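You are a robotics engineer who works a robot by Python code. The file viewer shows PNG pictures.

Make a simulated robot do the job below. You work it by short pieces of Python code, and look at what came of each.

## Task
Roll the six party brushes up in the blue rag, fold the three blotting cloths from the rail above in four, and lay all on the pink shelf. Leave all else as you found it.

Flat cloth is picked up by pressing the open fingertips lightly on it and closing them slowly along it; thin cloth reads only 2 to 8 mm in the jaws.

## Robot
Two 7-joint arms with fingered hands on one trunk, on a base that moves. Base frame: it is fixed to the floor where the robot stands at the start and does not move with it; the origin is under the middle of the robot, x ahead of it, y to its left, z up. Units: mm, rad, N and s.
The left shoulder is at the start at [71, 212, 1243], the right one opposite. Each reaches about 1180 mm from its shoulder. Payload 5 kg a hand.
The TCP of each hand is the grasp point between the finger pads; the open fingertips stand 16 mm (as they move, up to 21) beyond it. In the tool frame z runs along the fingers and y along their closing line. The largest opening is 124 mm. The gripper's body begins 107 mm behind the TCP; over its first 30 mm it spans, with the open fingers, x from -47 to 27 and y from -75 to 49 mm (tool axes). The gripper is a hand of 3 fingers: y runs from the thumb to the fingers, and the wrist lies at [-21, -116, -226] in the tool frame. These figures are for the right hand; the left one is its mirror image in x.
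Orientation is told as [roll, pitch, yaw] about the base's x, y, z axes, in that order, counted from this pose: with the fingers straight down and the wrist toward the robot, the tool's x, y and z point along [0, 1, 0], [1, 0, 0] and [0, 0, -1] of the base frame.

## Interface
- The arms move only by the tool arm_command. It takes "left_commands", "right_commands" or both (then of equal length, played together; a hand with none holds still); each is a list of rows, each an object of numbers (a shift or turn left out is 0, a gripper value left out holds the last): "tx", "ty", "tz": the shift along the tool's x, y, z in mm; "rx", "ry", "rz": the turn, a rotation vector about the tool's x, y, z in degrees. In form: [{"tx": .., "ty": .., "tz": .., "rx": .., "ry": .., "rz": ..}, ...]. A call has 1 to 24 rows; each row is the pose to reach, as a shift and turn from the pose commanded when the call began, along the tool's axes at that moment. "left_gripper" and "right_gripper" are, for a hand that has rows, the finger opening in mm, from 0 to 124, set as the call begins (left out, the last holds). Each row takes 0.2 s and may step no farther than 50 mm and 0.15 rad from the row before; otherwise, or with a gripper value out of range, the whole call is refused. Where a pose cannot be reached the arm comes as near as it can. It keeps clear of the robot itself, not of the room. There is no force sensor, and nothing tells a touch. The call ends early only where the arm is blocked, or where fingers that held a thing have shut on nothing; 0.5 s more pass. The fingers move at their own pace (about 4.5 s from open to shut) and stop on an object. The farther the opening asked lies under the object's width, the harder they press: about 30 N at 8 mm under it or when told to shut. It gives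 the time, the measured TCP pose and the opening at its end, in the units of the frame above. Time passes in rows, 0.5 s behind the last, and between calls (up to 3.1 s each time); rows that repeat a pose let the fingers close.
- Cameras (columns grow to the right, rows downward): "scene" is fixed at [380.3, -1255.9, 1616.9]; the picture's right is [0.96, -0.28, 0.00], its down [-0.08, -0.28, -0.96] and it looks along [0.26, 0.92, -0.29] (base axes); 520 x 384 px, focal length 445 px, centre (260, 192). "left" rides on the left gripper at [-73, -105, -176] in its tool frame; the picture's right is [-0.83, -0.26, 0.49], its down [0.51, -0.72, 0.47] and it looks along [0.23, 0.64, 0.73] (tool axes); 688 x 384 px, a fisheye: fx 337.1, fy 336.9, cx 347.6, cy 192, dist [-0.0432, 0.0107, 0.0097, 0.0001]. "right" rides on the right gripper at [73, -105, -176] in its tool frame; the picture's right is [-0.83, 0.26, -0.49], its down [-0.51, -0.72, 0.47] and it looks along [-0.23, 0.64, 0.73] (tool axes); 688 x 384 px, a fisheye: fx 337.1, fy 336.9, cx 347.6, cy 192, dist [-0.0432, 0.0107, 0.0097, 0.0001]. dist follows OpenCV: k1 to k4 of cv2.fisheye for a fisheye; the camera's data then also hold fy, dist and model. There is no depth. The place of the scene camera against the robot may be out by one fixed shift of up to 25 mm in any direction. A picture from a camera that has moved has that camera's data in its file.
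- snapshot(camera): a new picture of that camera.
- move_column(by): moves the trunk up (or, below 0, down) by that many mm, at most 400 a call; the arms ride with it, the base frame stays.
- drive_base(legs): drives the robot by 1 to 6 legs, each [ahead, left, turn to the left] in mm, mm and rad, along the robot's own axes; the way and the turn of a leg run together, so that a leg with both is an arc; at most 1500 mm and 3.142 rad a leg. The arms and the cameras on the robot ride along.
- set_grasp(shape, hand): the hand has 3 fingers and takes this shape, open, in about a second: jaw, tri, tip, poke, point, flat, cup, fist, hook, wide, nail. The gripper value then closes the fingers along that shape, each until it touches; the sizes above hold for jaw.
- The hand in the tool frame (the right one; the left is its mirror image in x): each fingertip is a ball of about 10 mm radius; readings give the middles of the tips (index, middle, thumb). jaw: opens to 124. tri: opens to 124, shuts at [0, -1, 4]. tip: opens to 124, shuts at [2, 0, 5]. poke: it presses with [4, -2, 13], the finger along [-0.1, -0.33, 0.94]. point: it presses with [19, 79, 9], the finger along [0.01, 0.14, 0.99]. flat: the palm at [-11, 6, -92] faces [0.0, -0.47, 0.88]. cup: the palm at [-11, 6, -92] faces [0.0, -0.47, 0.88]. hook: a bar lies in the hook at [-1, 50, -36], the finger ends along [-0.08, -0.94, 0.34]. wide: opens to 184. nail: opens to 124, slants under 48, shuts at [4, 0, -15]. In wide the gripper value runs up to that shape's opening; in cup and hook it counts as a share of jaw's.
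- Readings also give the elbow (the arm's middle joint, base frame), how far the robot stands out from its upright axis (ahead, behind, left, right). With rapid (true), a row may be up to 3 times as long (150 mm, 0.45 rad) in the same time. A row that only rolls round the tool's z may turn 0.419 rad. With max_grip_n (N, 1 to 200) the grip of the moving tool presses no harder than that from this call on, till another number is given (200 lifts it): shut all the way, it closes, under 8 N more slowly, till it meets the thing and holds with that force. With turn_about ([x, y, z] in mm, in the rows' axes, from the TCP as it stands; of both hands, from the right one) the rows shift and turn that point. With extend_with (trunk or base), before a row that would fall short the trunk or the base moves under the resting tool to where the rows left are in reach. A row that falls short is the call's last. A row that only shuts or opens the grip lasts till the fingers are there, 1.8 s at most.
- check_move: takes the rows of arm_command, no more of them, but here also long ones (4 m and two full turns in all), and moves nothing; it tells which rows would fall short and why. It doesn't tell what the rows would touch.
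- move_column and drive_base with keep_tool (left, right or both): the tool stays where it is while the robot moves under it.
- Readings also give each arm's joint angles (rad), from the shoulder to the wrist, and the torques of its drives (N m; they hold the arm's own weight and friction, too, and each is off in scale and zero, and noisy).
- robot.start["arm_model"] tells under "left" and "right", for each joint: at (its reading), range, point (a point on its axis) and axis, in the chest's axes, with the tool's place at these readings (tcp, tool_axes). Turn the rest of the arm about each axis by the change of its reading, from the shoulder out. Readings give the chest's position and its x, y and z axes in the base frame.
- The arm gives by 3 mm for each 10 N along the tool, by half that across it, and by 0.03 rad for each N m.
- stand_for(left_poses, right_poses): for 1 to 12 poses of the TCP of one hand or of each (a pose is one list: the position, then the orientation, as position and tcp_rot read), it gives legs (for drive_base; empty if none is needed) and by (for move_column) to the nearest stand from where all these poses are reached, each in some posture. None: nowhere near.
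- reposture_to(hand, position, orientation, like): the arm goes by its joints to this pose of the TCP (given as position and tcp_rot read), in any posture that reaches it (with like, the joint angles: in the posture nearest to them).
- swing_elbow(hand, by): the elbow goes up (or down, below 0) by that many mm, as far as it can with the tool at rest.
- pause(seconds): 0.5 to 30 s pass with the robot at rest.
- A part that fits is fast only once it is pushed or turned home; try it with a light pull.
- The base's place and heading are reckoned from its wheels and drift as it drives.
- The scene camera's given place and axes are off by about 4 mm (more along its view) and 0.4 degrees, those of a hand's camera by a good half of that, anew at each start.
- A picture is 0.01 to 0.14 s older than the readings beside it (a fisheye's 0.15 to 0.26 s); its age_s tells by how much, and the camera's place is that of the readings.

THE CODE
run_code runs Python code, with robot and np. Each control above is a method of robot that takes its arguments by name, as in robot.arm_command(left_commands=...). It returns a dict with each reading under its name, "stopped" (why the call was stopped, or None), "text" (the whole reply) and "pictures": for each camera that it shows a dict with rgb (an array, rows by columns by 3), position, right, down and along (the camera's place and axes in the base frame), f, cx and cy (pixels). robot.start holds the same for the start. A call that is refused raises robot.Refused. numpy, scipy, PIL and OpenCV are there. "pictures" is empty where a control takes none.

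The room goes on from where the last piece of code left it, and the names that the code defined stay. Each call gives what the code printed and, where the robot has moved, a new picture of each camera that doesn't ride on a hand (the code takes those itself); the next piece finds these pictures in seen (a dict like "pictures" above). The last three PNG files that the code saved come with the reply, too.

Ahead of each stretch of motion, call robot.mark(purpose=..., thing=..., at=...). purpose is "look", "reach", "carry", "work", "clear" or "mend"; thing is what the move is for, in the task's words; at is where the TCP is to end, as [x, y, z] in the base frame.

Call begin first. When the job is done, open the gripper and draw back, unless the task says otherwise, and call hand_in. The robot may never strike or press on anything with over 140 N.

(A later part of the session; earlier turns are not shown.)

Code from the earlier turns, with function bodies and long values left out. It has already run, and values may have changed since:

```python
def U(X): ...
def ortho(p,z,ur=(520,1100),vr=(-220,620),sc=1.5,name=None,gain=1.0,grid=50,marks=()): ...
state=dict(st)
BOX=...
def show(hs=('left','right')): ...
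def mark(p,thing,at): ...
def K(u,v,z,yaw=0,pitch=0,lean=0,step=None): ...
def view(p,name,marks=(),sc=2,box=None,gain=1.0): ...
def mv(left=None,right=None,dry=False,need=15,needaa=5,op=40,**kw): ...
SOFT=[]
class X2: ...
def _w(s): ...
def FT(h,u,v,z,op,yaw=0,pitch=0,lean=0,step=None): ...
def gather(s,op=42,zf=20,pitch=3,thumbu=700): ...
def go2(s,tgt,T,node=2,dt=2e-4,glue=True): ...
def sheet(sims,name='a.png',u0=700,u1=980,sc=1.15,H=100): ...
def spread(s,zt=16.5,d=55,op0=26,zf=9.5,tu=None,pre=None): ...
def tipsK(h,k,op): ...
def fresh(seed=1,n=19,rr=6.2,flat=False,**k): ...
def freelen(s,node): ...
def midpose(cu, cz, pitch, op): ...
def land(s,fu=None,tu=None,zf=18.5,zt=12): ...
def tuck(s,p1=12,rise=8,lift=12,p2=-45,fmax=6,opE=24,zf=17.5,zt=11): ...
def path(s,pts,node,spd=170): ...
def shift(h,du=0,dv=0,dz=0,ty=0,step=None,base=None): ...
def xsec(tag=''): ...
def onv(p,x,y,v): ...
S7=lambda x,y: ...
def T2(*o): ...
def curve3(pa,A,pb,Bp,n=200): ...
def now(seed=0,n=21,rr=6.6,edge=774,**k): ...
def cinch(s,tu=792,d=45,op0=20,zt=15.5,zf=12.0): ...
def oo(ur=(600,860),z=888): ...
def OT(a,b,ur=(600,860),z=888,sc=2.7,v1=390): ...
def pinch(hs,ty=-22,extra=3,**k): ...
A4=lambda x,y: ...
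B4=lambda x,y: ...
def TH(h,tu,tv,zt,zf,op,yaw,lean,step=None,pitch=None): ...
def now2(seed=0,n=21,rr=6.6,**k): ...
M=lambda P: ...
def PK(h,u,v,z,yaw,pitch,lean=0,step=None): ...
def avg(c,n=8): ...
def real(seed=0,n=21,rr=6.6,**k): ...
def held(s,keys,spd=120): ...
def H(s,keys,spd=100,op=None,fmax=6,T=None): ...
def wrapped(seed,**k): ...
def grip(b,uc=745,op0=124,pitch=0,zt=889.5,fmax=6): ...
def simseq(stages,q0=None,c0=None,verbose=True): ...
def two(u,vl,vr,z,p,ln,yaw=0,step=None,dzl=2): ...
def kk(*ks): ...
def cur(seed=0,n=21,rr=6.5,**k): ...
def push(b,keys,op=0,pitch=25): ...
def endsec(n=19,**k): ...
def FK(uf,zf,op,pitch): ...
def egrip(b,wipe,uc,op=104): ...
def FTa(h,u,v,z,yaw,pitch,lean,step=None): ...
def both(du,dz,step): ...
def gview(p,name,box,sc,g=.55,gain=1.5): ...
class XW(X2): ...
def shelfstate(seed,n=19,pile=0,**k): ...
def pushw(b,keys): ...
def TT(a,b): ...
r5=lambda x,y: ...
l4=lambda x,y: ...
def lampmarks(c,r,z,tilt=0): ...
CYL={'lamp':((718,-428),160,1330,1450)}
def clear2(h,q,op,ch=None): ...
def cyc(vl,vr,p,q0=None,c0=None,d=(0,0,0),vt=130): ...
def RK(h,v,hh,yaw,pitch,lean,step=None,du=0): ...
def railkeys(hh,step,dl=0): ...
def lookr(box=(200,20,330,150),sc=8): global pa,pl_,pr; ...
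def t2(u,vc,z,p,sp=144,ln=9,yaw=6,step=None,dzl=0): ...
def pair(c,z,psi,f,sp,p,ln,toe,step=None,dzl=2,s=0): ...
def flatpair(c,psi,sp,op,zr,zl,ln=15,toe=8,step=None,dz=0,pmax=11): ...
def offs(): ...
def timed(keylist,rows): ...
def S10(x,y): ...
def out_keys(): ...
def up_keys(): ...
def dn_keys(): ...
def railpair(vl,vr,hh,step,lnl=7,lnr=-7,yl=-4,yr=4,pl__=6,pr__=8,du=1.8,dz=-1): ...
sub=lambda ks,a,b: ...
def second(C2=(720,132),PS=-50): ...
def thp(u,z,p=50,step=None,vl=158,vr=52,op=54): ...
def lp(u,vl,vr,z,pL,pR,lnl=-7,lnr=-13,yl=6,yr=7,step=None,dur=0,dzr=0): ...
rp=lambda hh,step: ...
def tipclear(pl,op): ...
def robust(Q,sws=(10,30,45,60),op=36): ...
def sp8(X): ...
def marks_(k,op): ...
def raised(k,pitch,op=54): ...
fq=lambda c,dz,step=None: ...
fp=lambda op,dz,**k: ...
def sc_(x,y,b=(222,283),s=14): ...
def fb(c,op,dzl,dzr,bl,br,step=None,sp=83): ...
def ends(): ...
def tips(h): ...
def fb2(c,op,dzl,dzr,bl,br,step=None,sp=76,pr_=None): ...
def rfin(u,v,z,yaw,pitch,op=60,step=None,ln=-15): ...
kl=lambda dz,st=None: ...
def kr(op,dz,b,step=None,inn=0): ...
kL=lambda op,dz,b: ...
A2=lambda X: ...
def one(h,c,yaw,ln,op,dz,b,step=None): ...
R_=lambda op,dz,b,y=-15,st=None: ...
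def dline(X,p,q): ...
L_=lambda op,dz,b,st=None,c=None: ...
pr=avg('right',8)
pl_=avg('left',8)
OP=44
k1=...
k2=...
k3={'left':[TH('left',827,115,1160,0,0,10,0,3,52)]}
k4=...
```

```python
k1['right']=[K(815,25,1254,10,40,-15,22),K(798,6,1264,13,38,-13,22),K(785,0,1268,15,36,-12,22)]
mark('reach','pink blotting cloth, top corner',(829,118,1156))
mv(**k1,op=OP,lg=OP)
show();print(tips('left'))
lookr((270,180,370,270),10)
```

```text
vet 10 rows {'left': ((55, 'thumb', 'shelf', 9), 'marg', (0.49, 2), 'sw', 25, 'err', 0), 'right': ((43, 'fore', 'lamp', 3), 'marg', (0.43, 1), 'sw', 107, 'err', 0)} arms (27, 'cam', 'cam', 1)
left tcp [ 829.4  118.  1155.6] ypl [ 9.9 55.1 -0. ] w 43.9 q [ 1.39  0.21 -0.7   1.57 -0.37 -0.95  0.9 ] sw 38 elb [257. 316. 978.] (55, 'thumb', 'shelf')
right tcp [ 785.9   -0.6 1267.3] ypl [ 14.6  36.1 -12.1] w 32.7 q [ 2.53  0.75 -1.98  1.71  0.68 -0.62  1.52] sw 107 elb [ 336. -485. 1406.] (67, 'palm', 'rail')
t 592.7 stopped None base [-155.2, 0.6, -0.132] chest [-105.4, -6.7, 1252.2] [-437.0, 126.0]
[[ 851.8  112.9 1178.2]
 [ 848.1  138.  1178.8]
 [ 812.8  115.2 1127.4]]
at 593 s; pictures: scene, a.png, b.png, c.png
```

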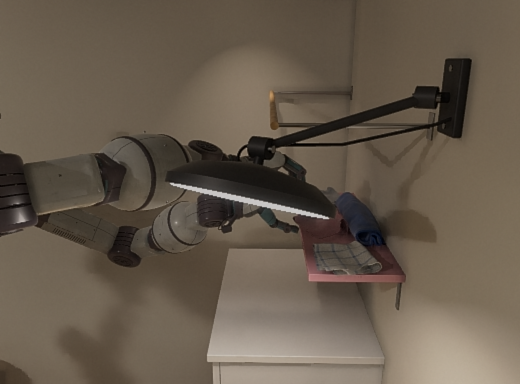

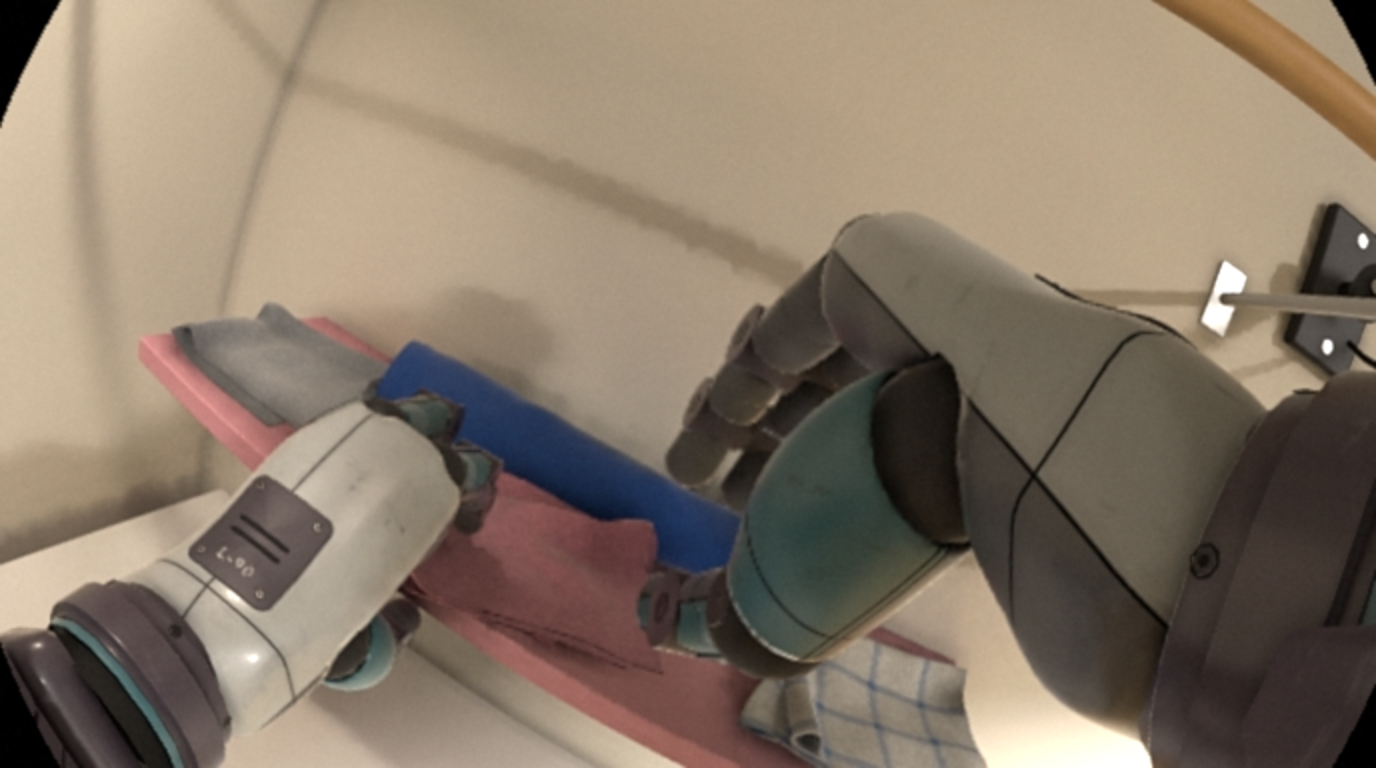

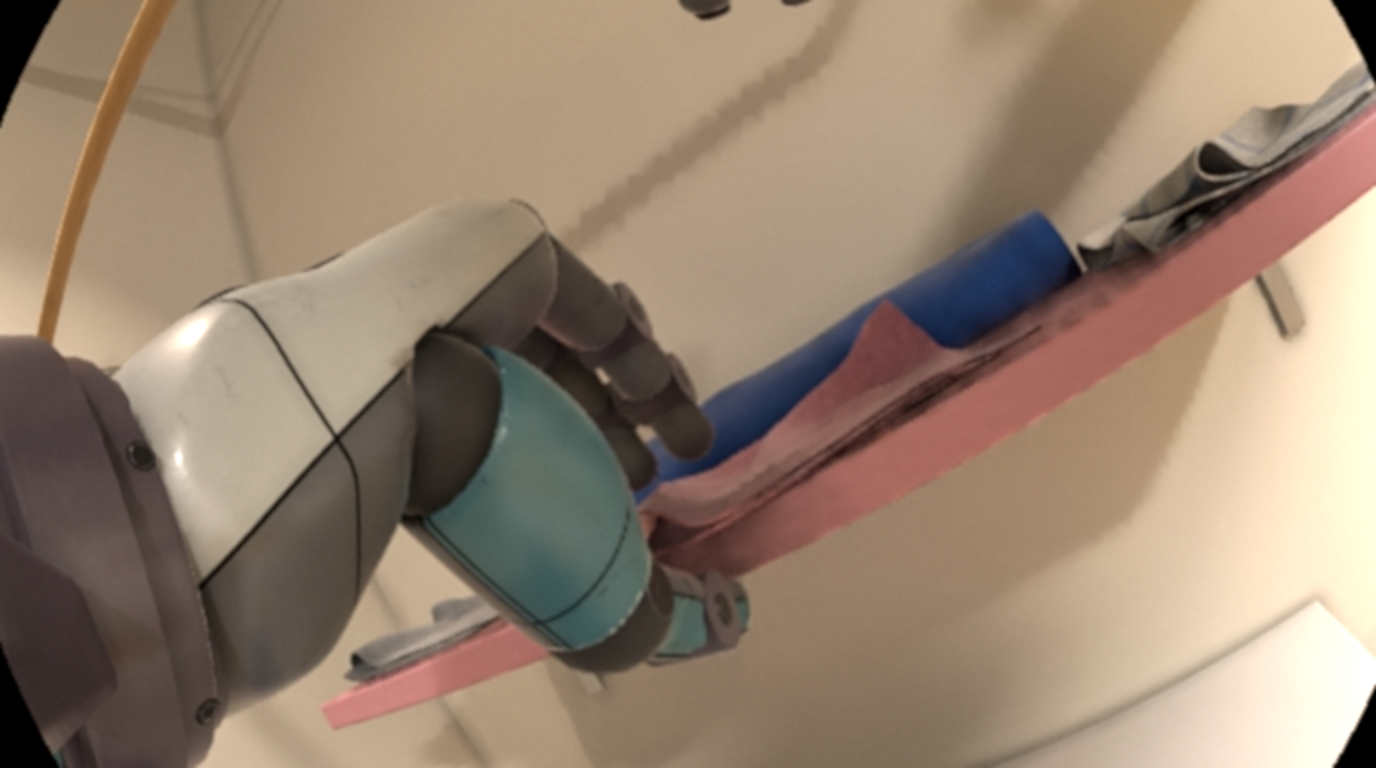

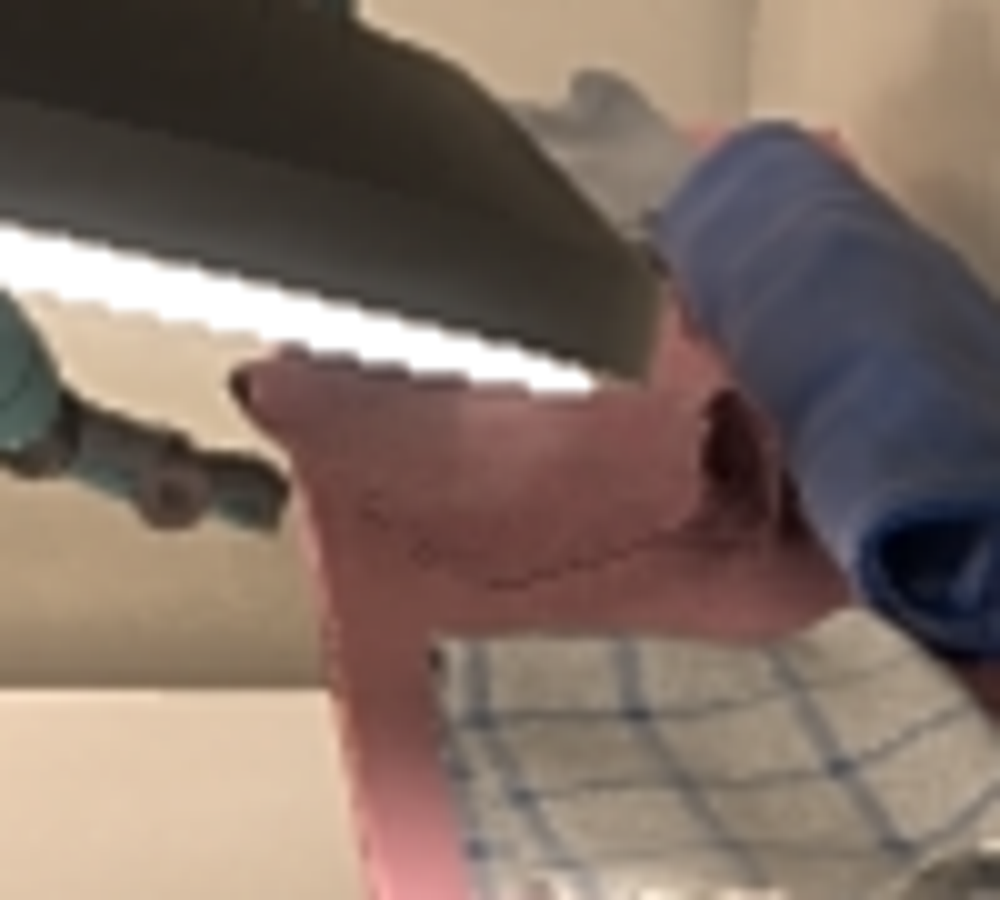

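```python
k2={'left':[TH('left',813,115,1152,0,OP,10,0,8,55),TH('left',817,115,1160,0,OP,10,0,6,54),TH('left',826,115,1161,0,OP,10,0,6,52)]}
mark('reach','pink blotting cloth, top corner',(843,118,1188))
mv(**k2,op=OP,smooth=.8)
show();print(tips('left'))
lookr((270,180,370,270),10)
```

```text
vet 7 rows {'left': ((56, 'thumb', 'shelf', 0), 'marg', (0.59, 2), 'sw', 38, 'err', 0)} arms (63, 'cam', 'thumb', 6)
 off left [-3.5 -0.5  1.1]
left tcp [ 839.7  117.5 1189.5] ypl [ 9.5 51.2 -0.5] w 47.7 q [ 1.47  0.19 -0.68  1.53 -0.24 -1.01  0.81] sw 38 elb [ 280.  309. 1010.] (63, 'thumb', 'shelf')
right tcp [ 783.8   -0.6 1268.5] ypl [ 15.1  36.2 -12.1] w 32.7 q [ 2.53  0.75 -1.98  1.7   0.69 -0.61  1.52] sw 107 elb [ 336. -485. 1406.] (64, 'palm', 'rail')
t 594.5 stopped None base [-155.3, 0.6, -0.132] chest [-107.1, -6.8, 1252.0] [-437.0, 126.0]
[[ 863.3  112.6 1211. ]
 [ 859.6  137.7 1211.6]
 [ 818.1  115.3 1156.3]]
at 595 s; pictures: scene, a.png, b.png, c.png
```

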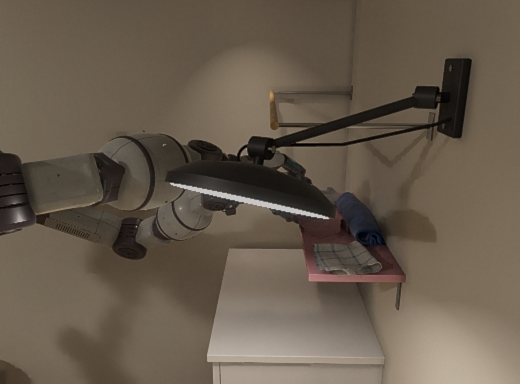

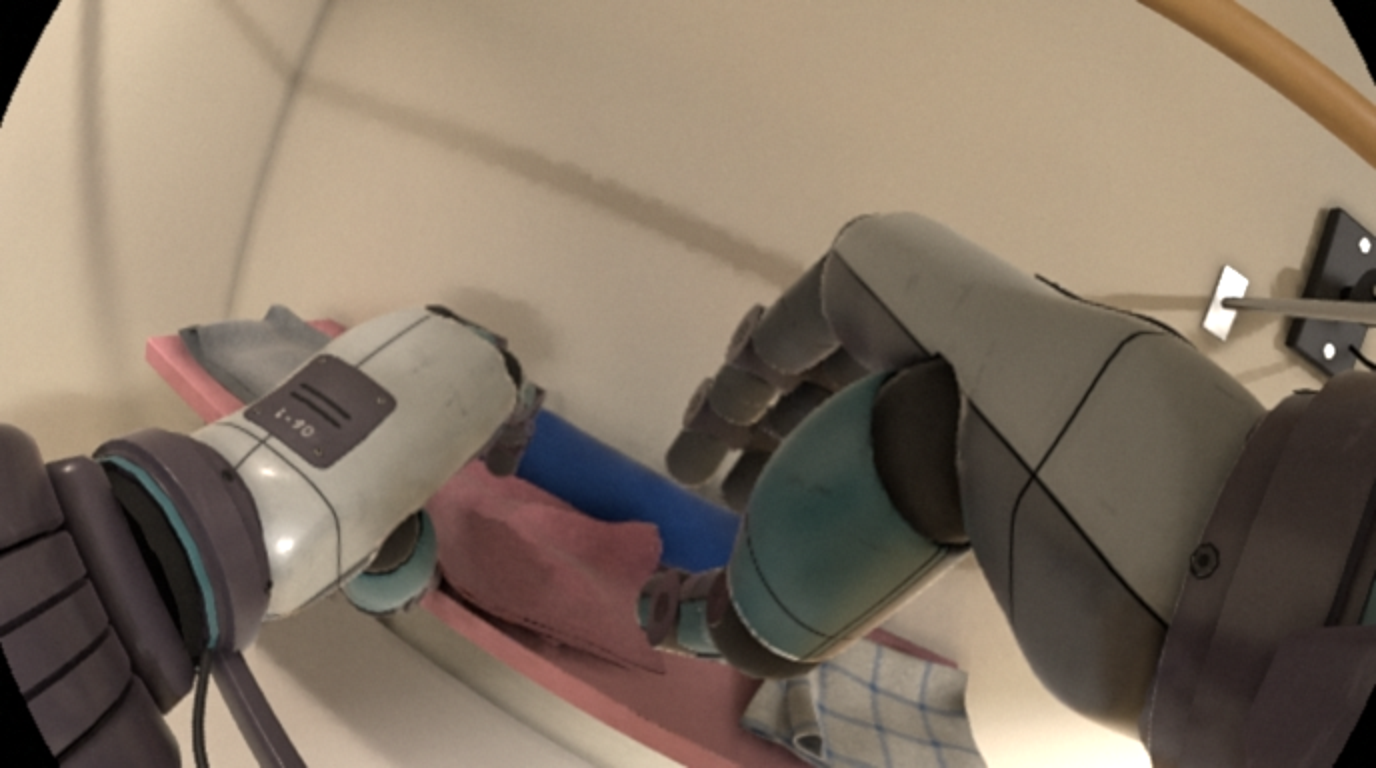

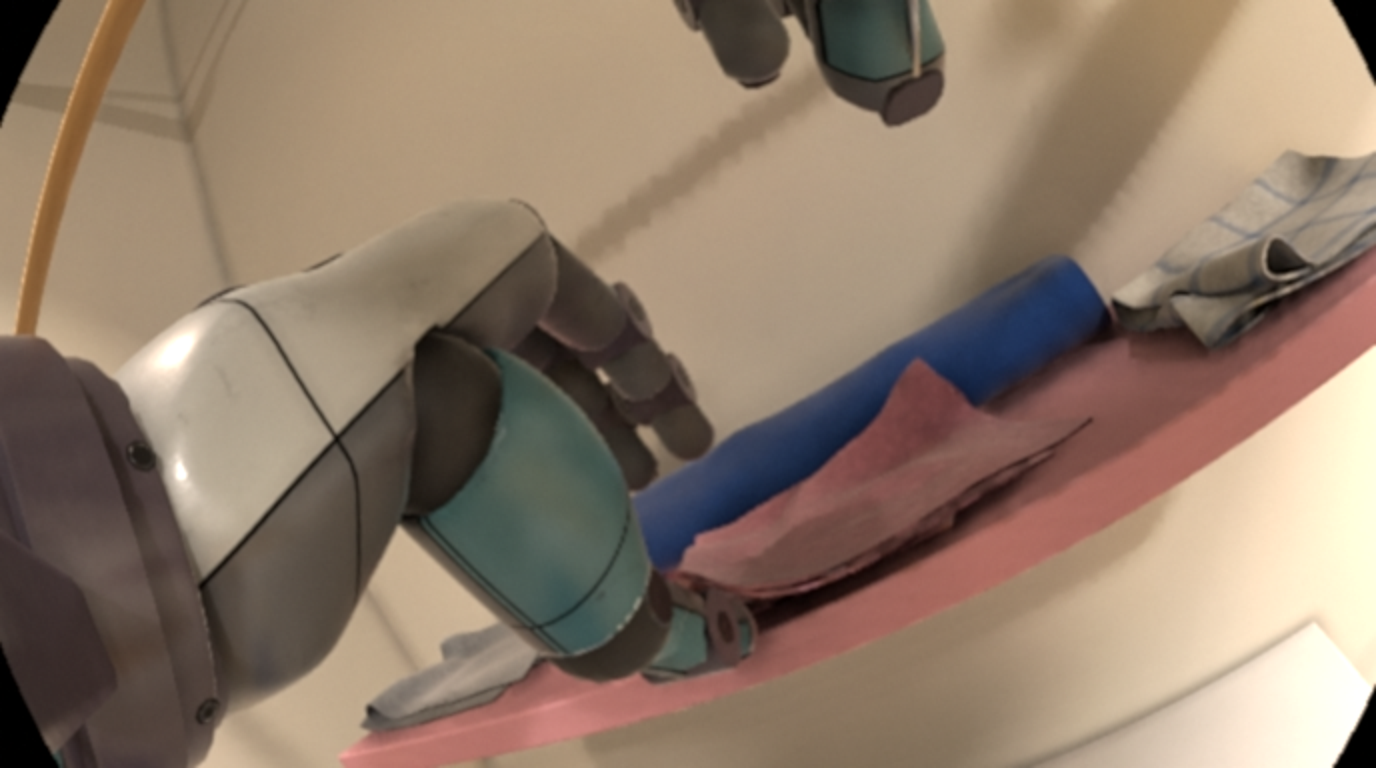

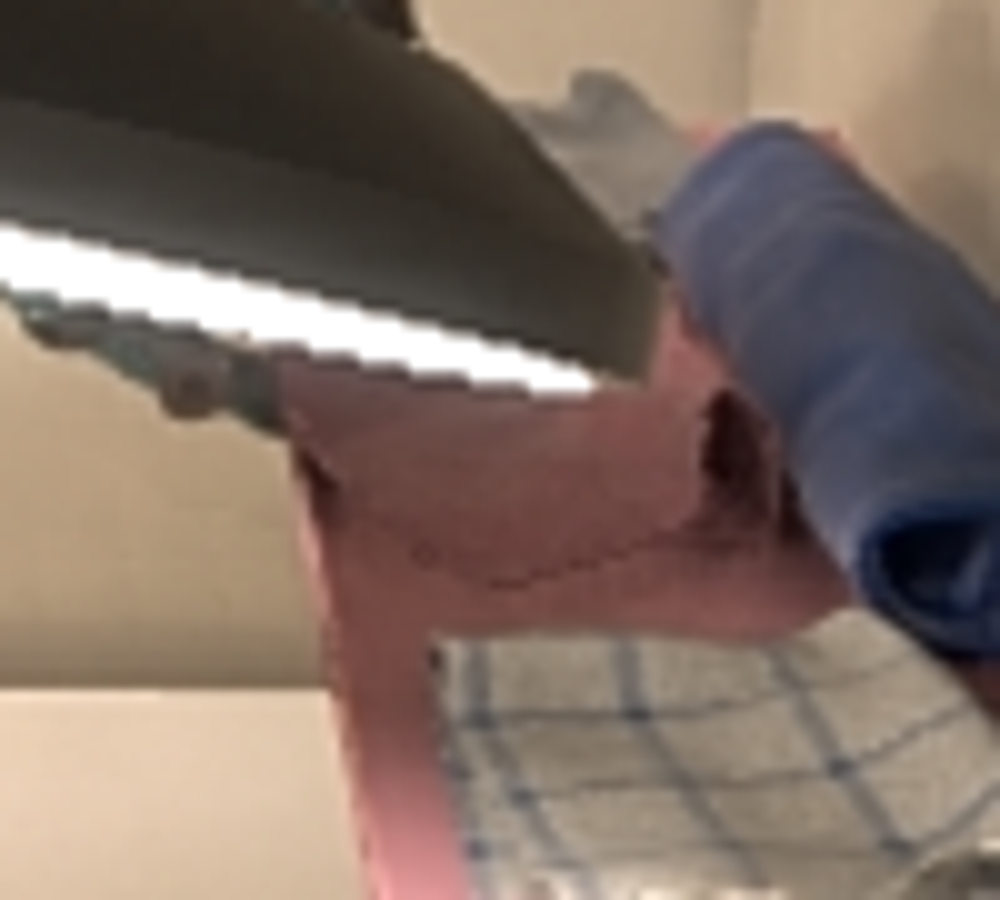

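```python
view(pl_,'b.png',sc=8,box=(300,240,450,350),gain=1.7)
view(pr,'a.png',sc=8,box=(170,220,320,340),gain=1.7)
print(state['left_fingertips'])
```

```text
[[-8.9, 30.7, 4.4], [16.4, 31.6, 4.6], [1.6, -39.5, 3.4]]
at 595 s; pictures: b.png, a.png
```

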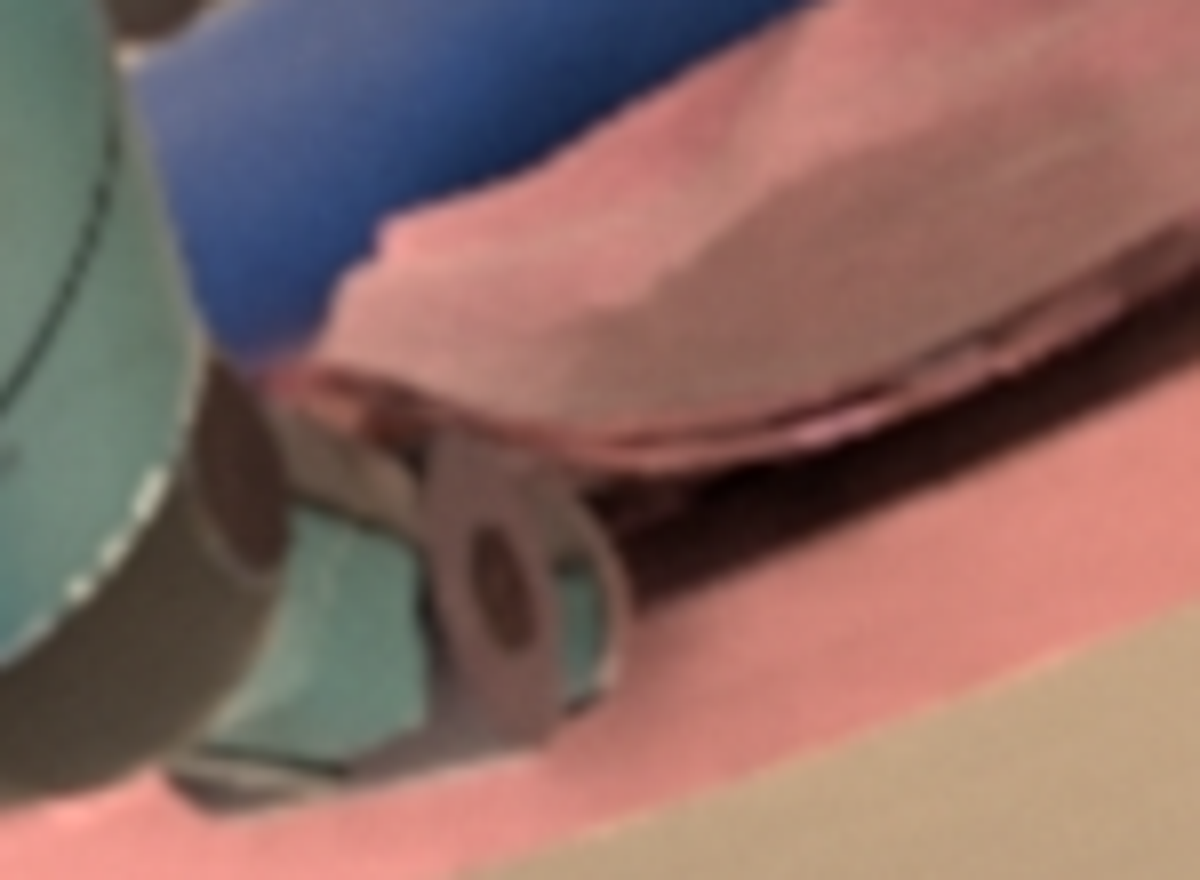

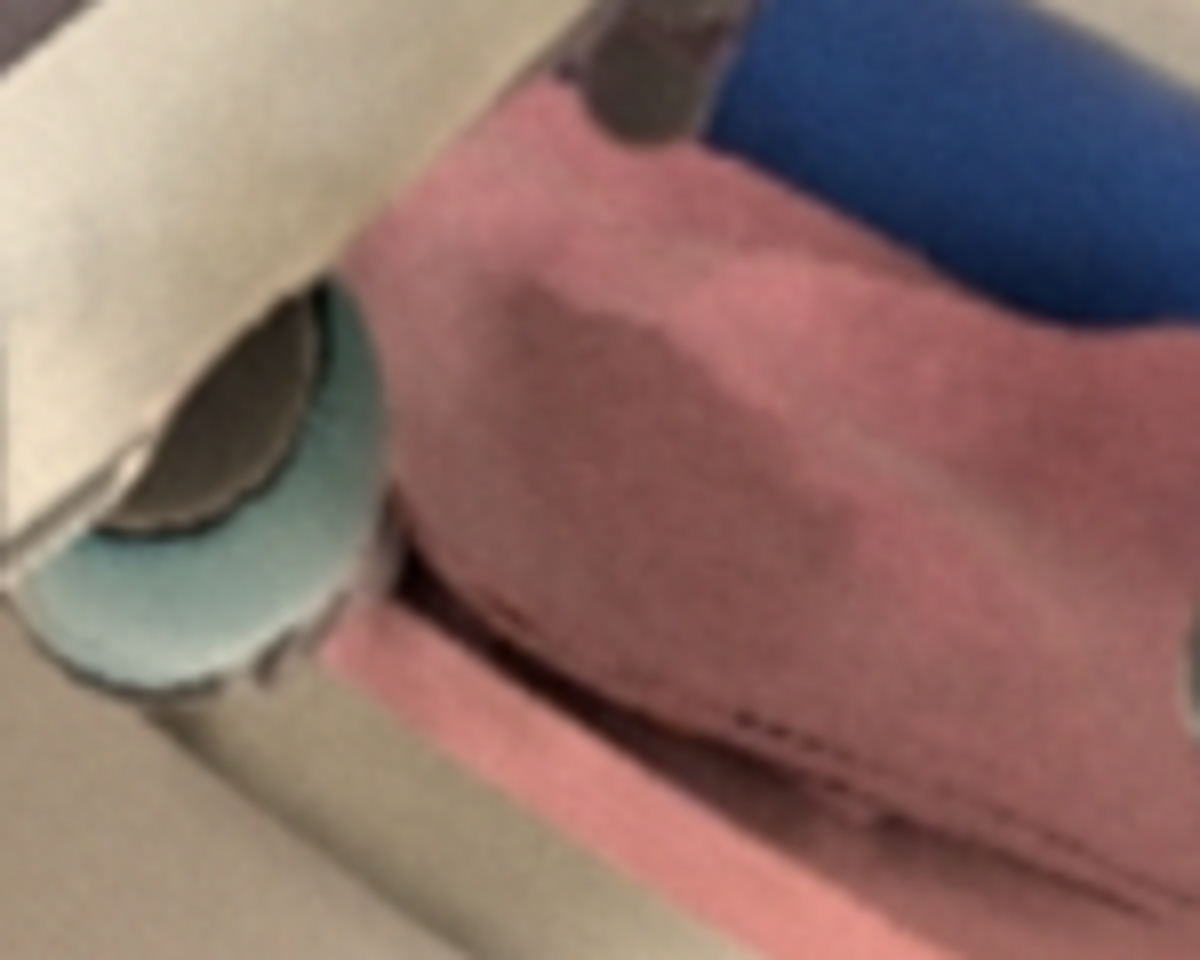

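```python
k2b={'left':[TH('left',819,115,1162,0,OP,10,0,7,52),TH('left',820,115,1168,0,OP,10,0,6,52),TH('left',830,115,1168,0,OP,10,0,6,52)]}
mark('reach','pink blotting cloth, top corner',(847,118,1195))
mv(**k2b,op=OP,smooth=.3)
show();print(tips('left'))
lookr((270,180,370,270),10)
view(pl_,'a.png',sc=8,box=(300,240,450,350),gain=1.7)
```

```text
vet 4 rows {'left': ((60, 'thumb', 'shelf', 3), 'marg', (0.58, 2), 'sw', 37, 'err', 0)} arms (58, 'cam', 'thumb', 3)
left tcp [ 848.2  118.1 1194.6] ypl [ 9.8 51.9 -0.2] w 44.2 q [ 1.48  0.19 -0.69  1.51 -0.25 -1.    0.82] sw 38 elb [ 284.  308. 1015.] (59, 'thumb', 'shelf')
right tcp [ 786.1   -0.4 1267.3] ypl [ 15.   36.1 -12.1] w 32.7 q [ 2.53  0.75 -1.98  1.7   0.69 -0.61  1.52] sw 107 elb [ 336. -485. 1406.] (65, 'palm', 'rail')
t 595.7 stopped None base [-155.1, 0.5, -0.132] chest [-105.3, -7.1, 1252.1] [-437.0, 126.0]
[[ 871.8  113.2 1216.1]
 [ 868.1  138.2 1216.7]
 [ 830.2  114.8 1167.1]]
at 596 s; pictures: scene, b.png, c.png, a.png
```

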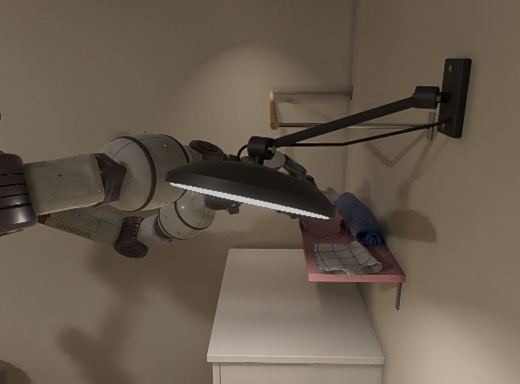

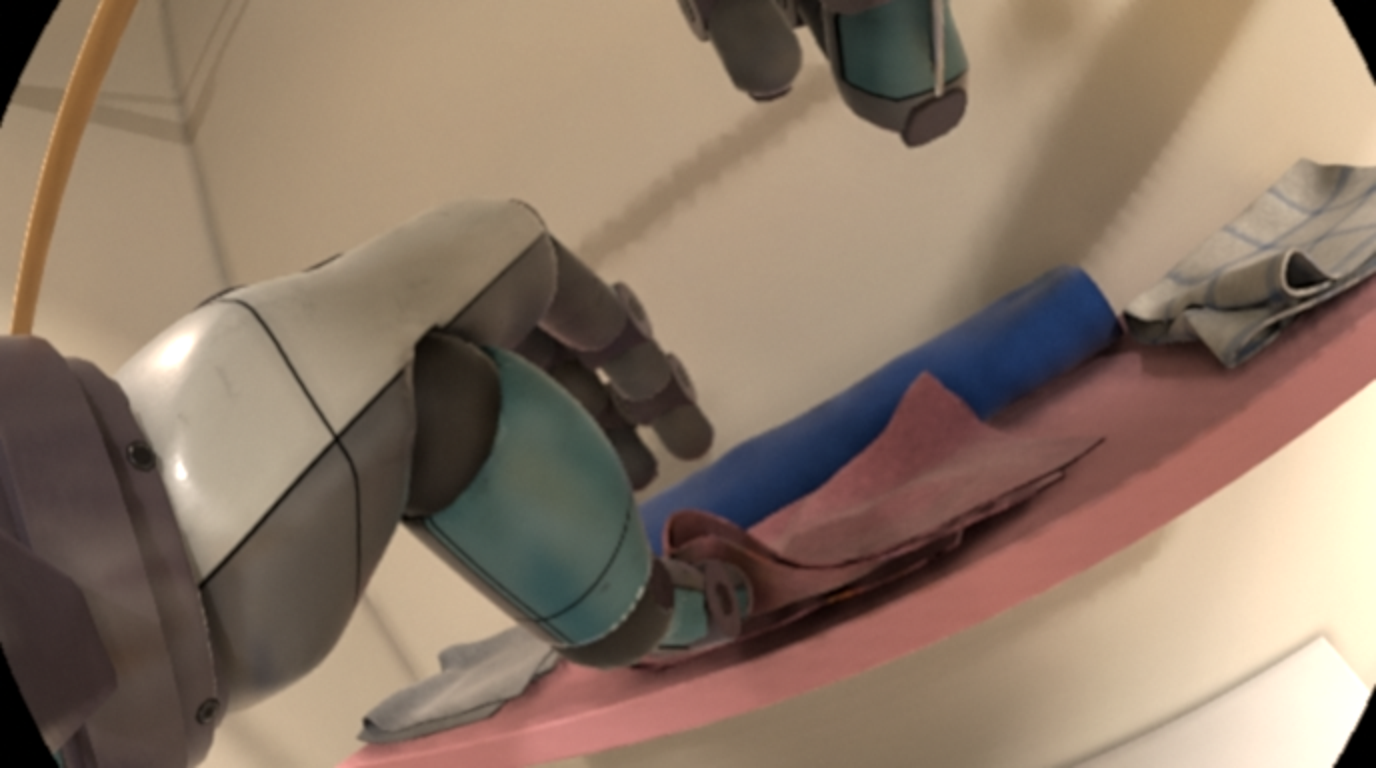

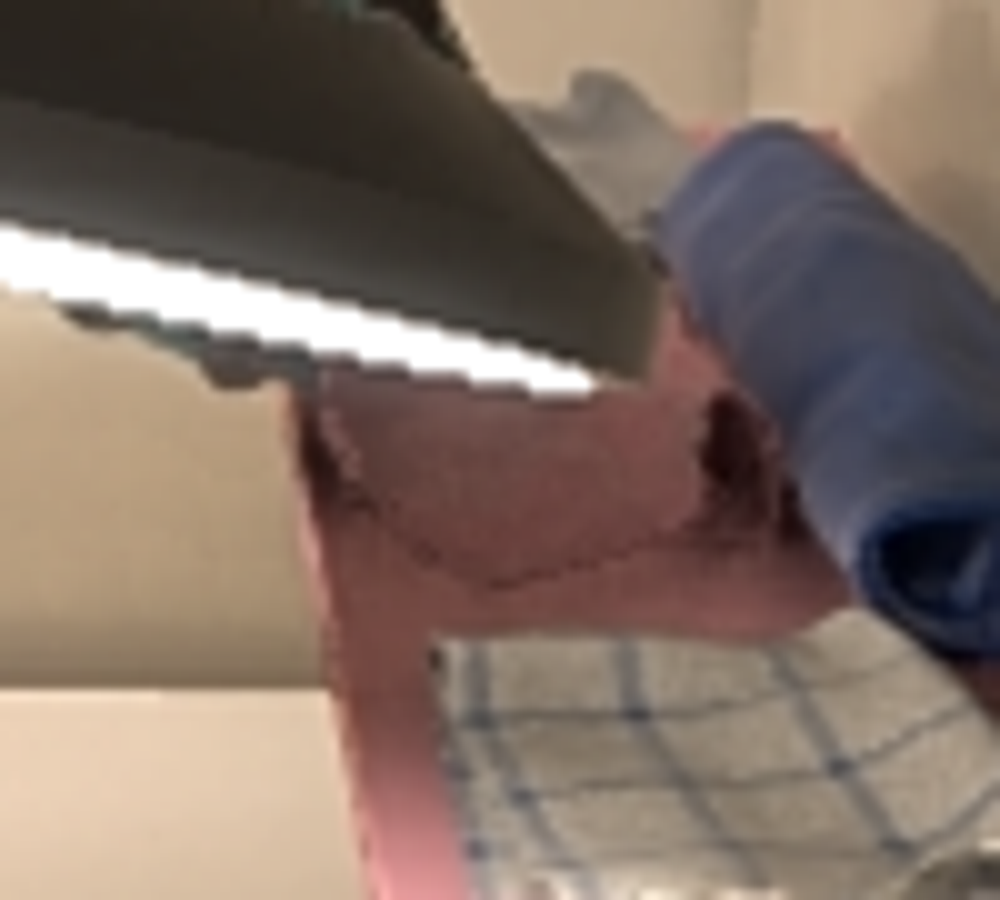

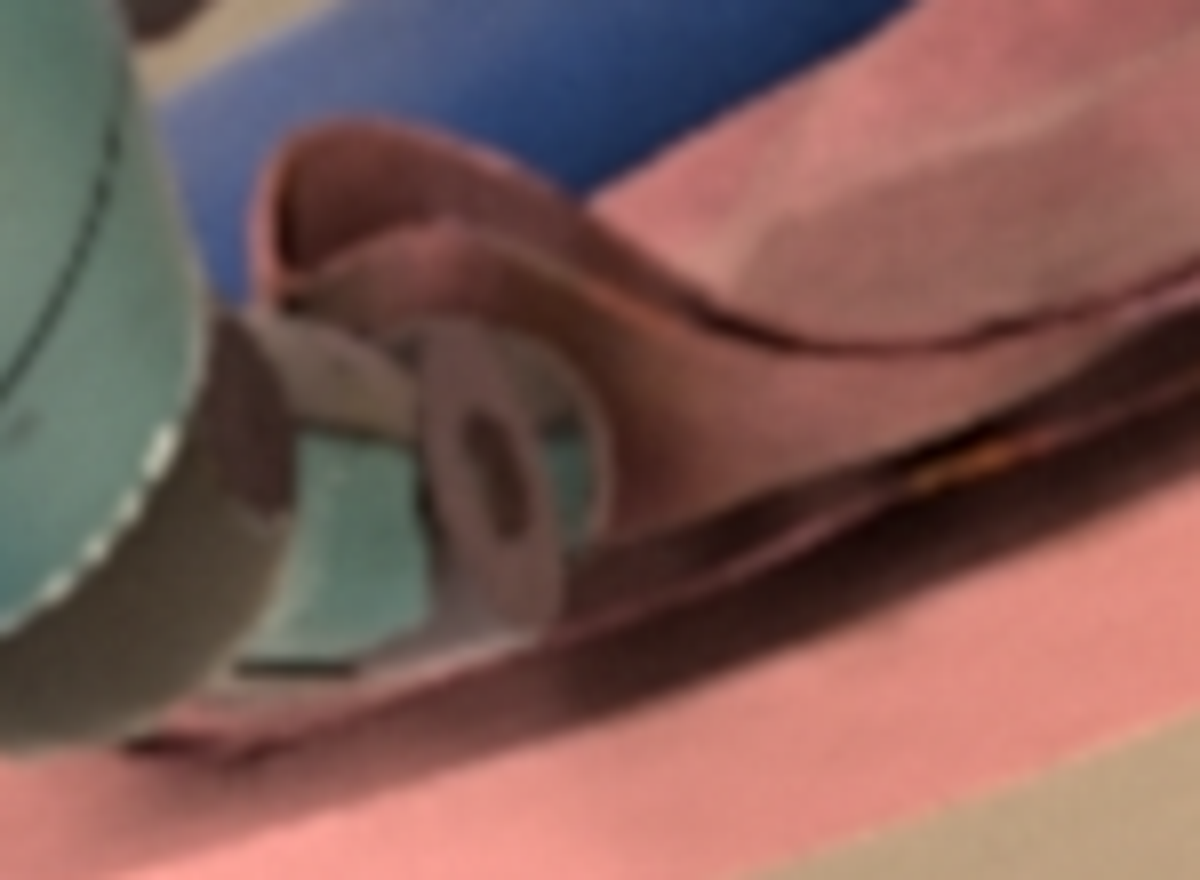

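```python
k3={'left':[TH('left',831,115,1168,0,0,10,0,2.7,52)]}
mark('reach','pink blotting cloth, top corner',(835,116,1178))
mv(**k3,op=20,lg=0,smooth=1.5,max_grip_n=10)
show();print(tips('left'))
lookr((270,180,370,270),10)
```

```text
vet 10 rows {'left': ((58, 'thumb', 'shelf', 7), 'marg', (0.59, 2), 'sw', 38, 'err', 0)} arms (65, 'cam', 'thumb', 0)
left tcp [ 835.7  115.9 1176.8] ypl [ 9.8 51.9 -0.2] w 0.0 q [ 1.44  0.19 -0.69  1.55 -0.27 -1.    0.83] sw 38 elb [274. 311. 999.] (57, 'thumb', 'shelf')
right tcp [ 786.    -0.5 1267.4] ypl [ 15.   36.1 -12.1] w 32.7 q [ 2.53  0.75 -1.98  1.7   0.69 -0.61  1.52] sw 107 elb [ 336. -485. 1406.] (65, 'palm', 'rail')
t 600.6 stopped None base [-155.2, 0.5, -0.132] chest [-105.3, -7.1, 1252.0] [-437.0, 126.0]
[[ 842.4  108.5 1176.5]
 [ 839.   131.5 1173.9]
 [ 831.1  115.7 1163.7]]
at 601 s; pictures: scene, a.png, b.png, c.png
```

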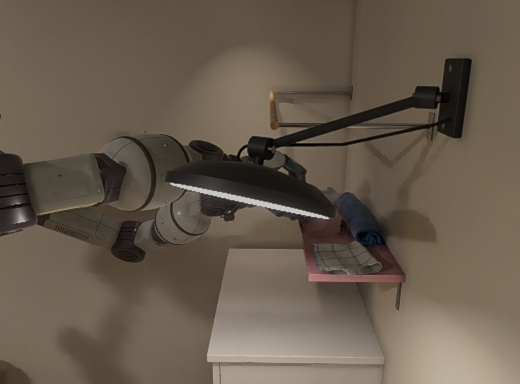

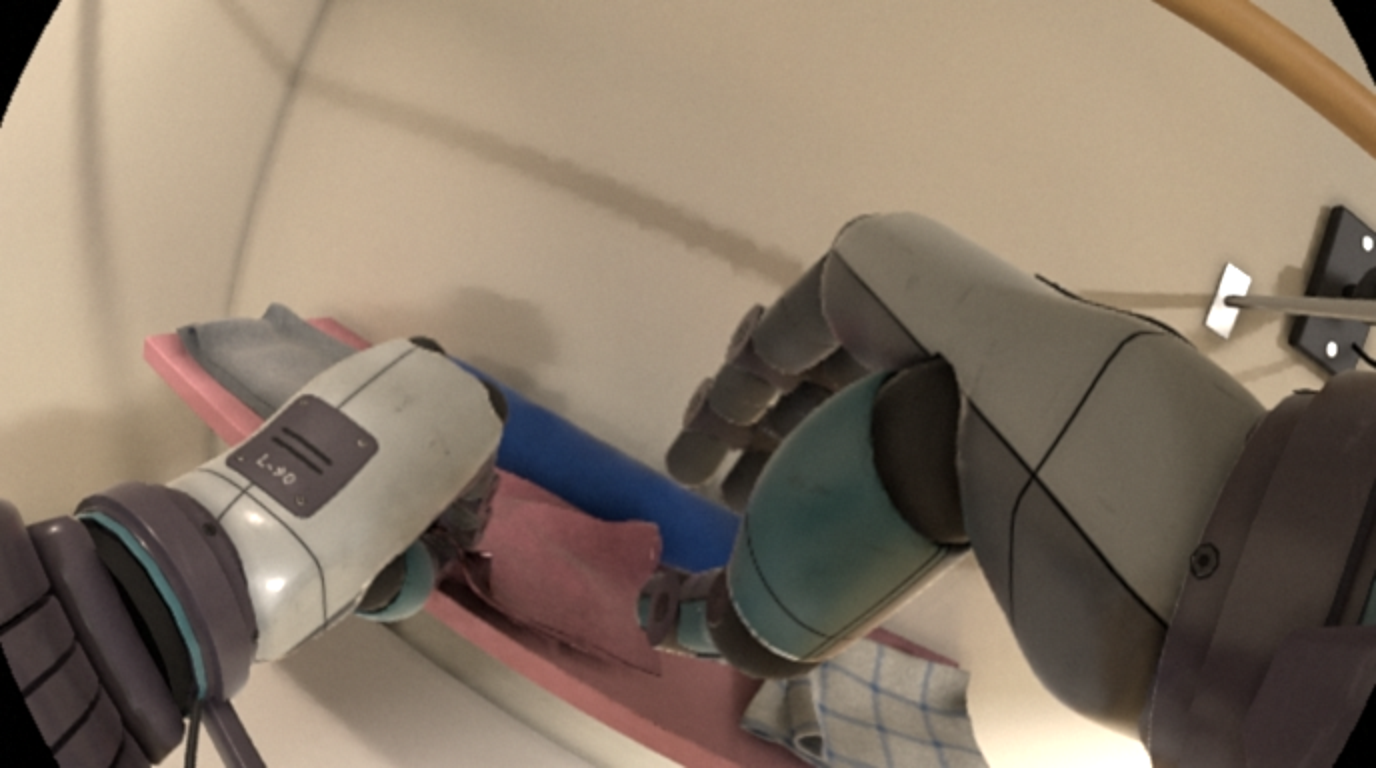

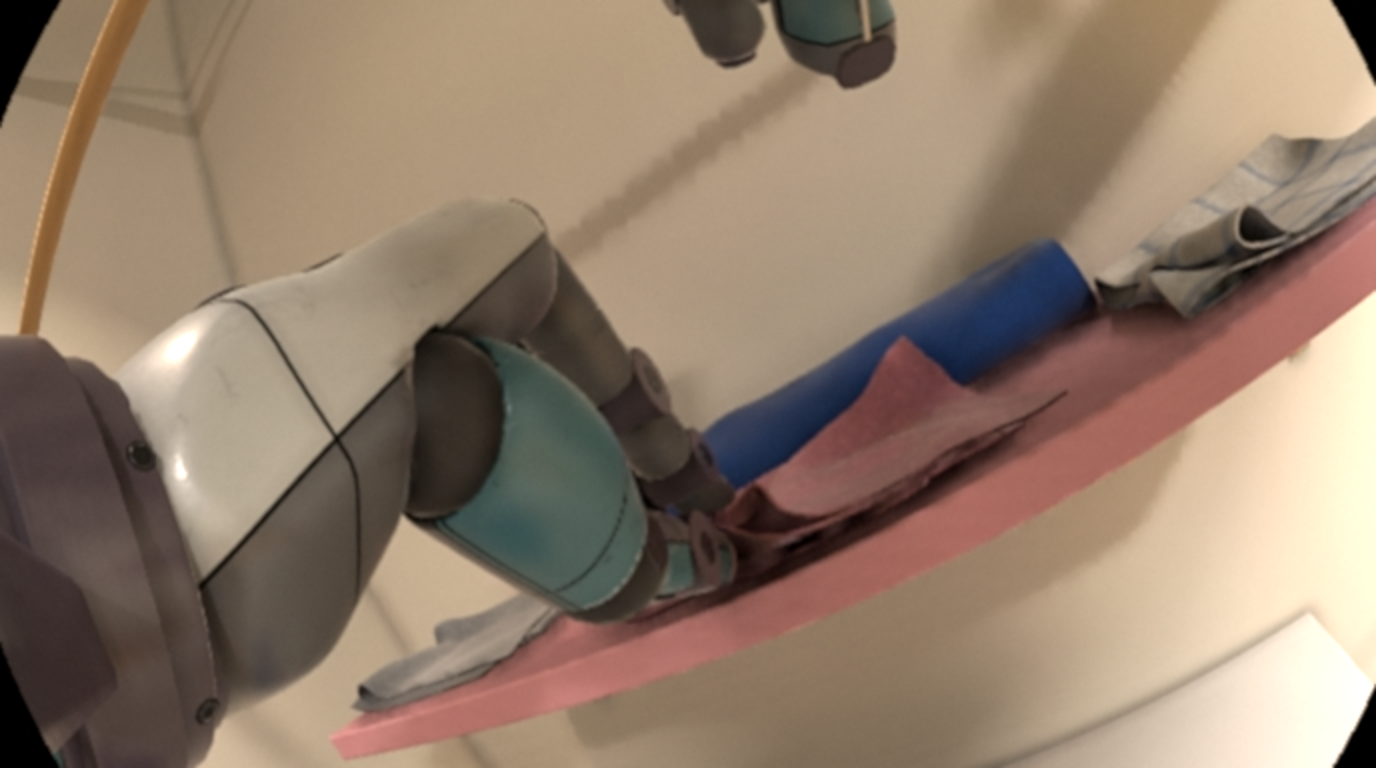

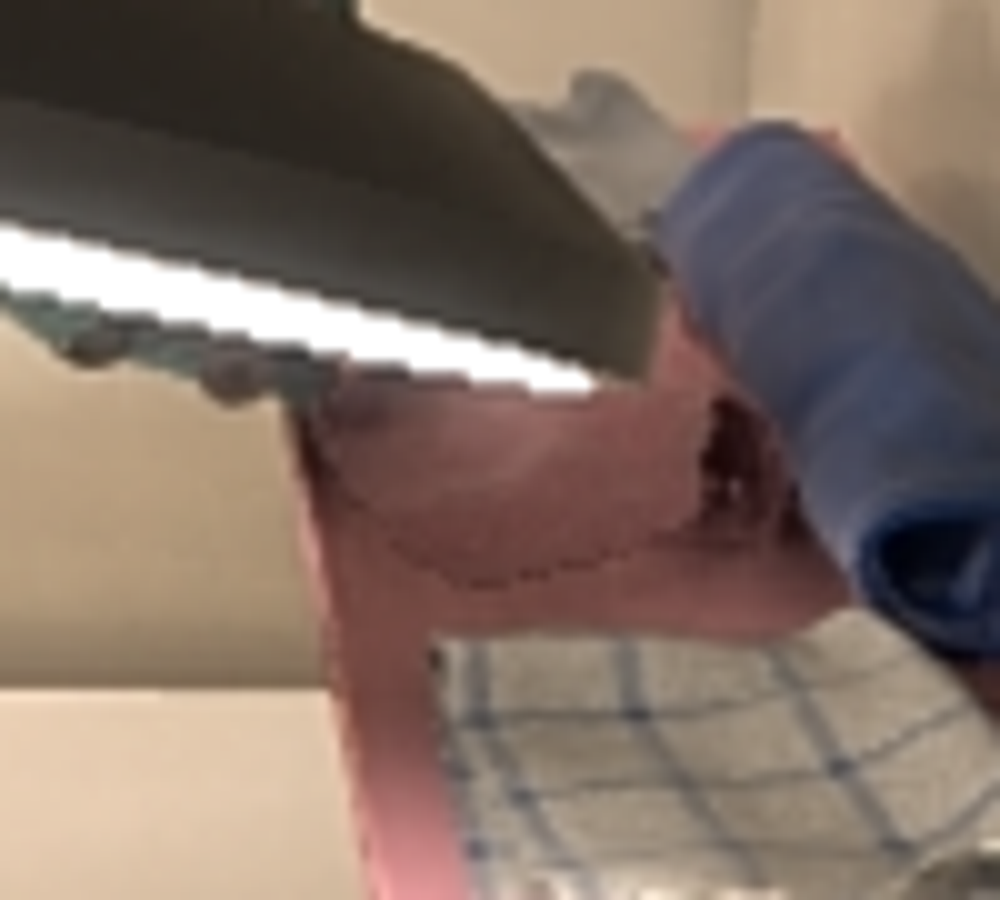

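```python
k4={'left':[TH('left',832,121,1178,0,0,6,0,8,52),TH('left',838,140,1182,0,0,-5,0,8,52),TH('left',850,161,1181,0,0,-16,0,8,52)]}
mark('work','pink blotting cloth, square the top half',(854,160,1191))
mv(**k4,op=5,smooth=1)
show();print(tips('left'))
lookr((270,180,370,270),10)
```

```text
vet 8 rows {'left': ((54, 'thumb', 'shelf', 7), 'marg', (0.61, 2), 'sw', 53, 'err', 0)} arms (88, 'cam', 'thumb', 0)
left tcp [ 855.2  160.  1189.9] ypl [-15.9  52.2   0.2] w 0.0 q [ 1.59  0.47 -0.83  1.43  0.5  -0.5   0.5 ] sw 53 elb [ 252.  431. 1074.] (53, 'thumb', 'shelf')
right tcp [ 786.1   -0.3 1267.2] ypl [ 15.   36.1 -12.1] w 32.7 q [ 2.53  0.75 -1.98  1.7   0.69 -0.61  1.52] sw 107 elb [ 336. -485. 1406.] (66, 'palm', 'rail')
t 602.5 stopped None base [-155.2, 0.5, -0.132] chest [-105.2, -6.9, 1252.2] [-437.0, 126.0]
[[ 857.9  150.4 1189.6]
 [ 865.   172.6 1187. ]
 [ 851.   161.8 1176.8]]
at 603 s; pictures: scene, a.png, b.png, c.png
```

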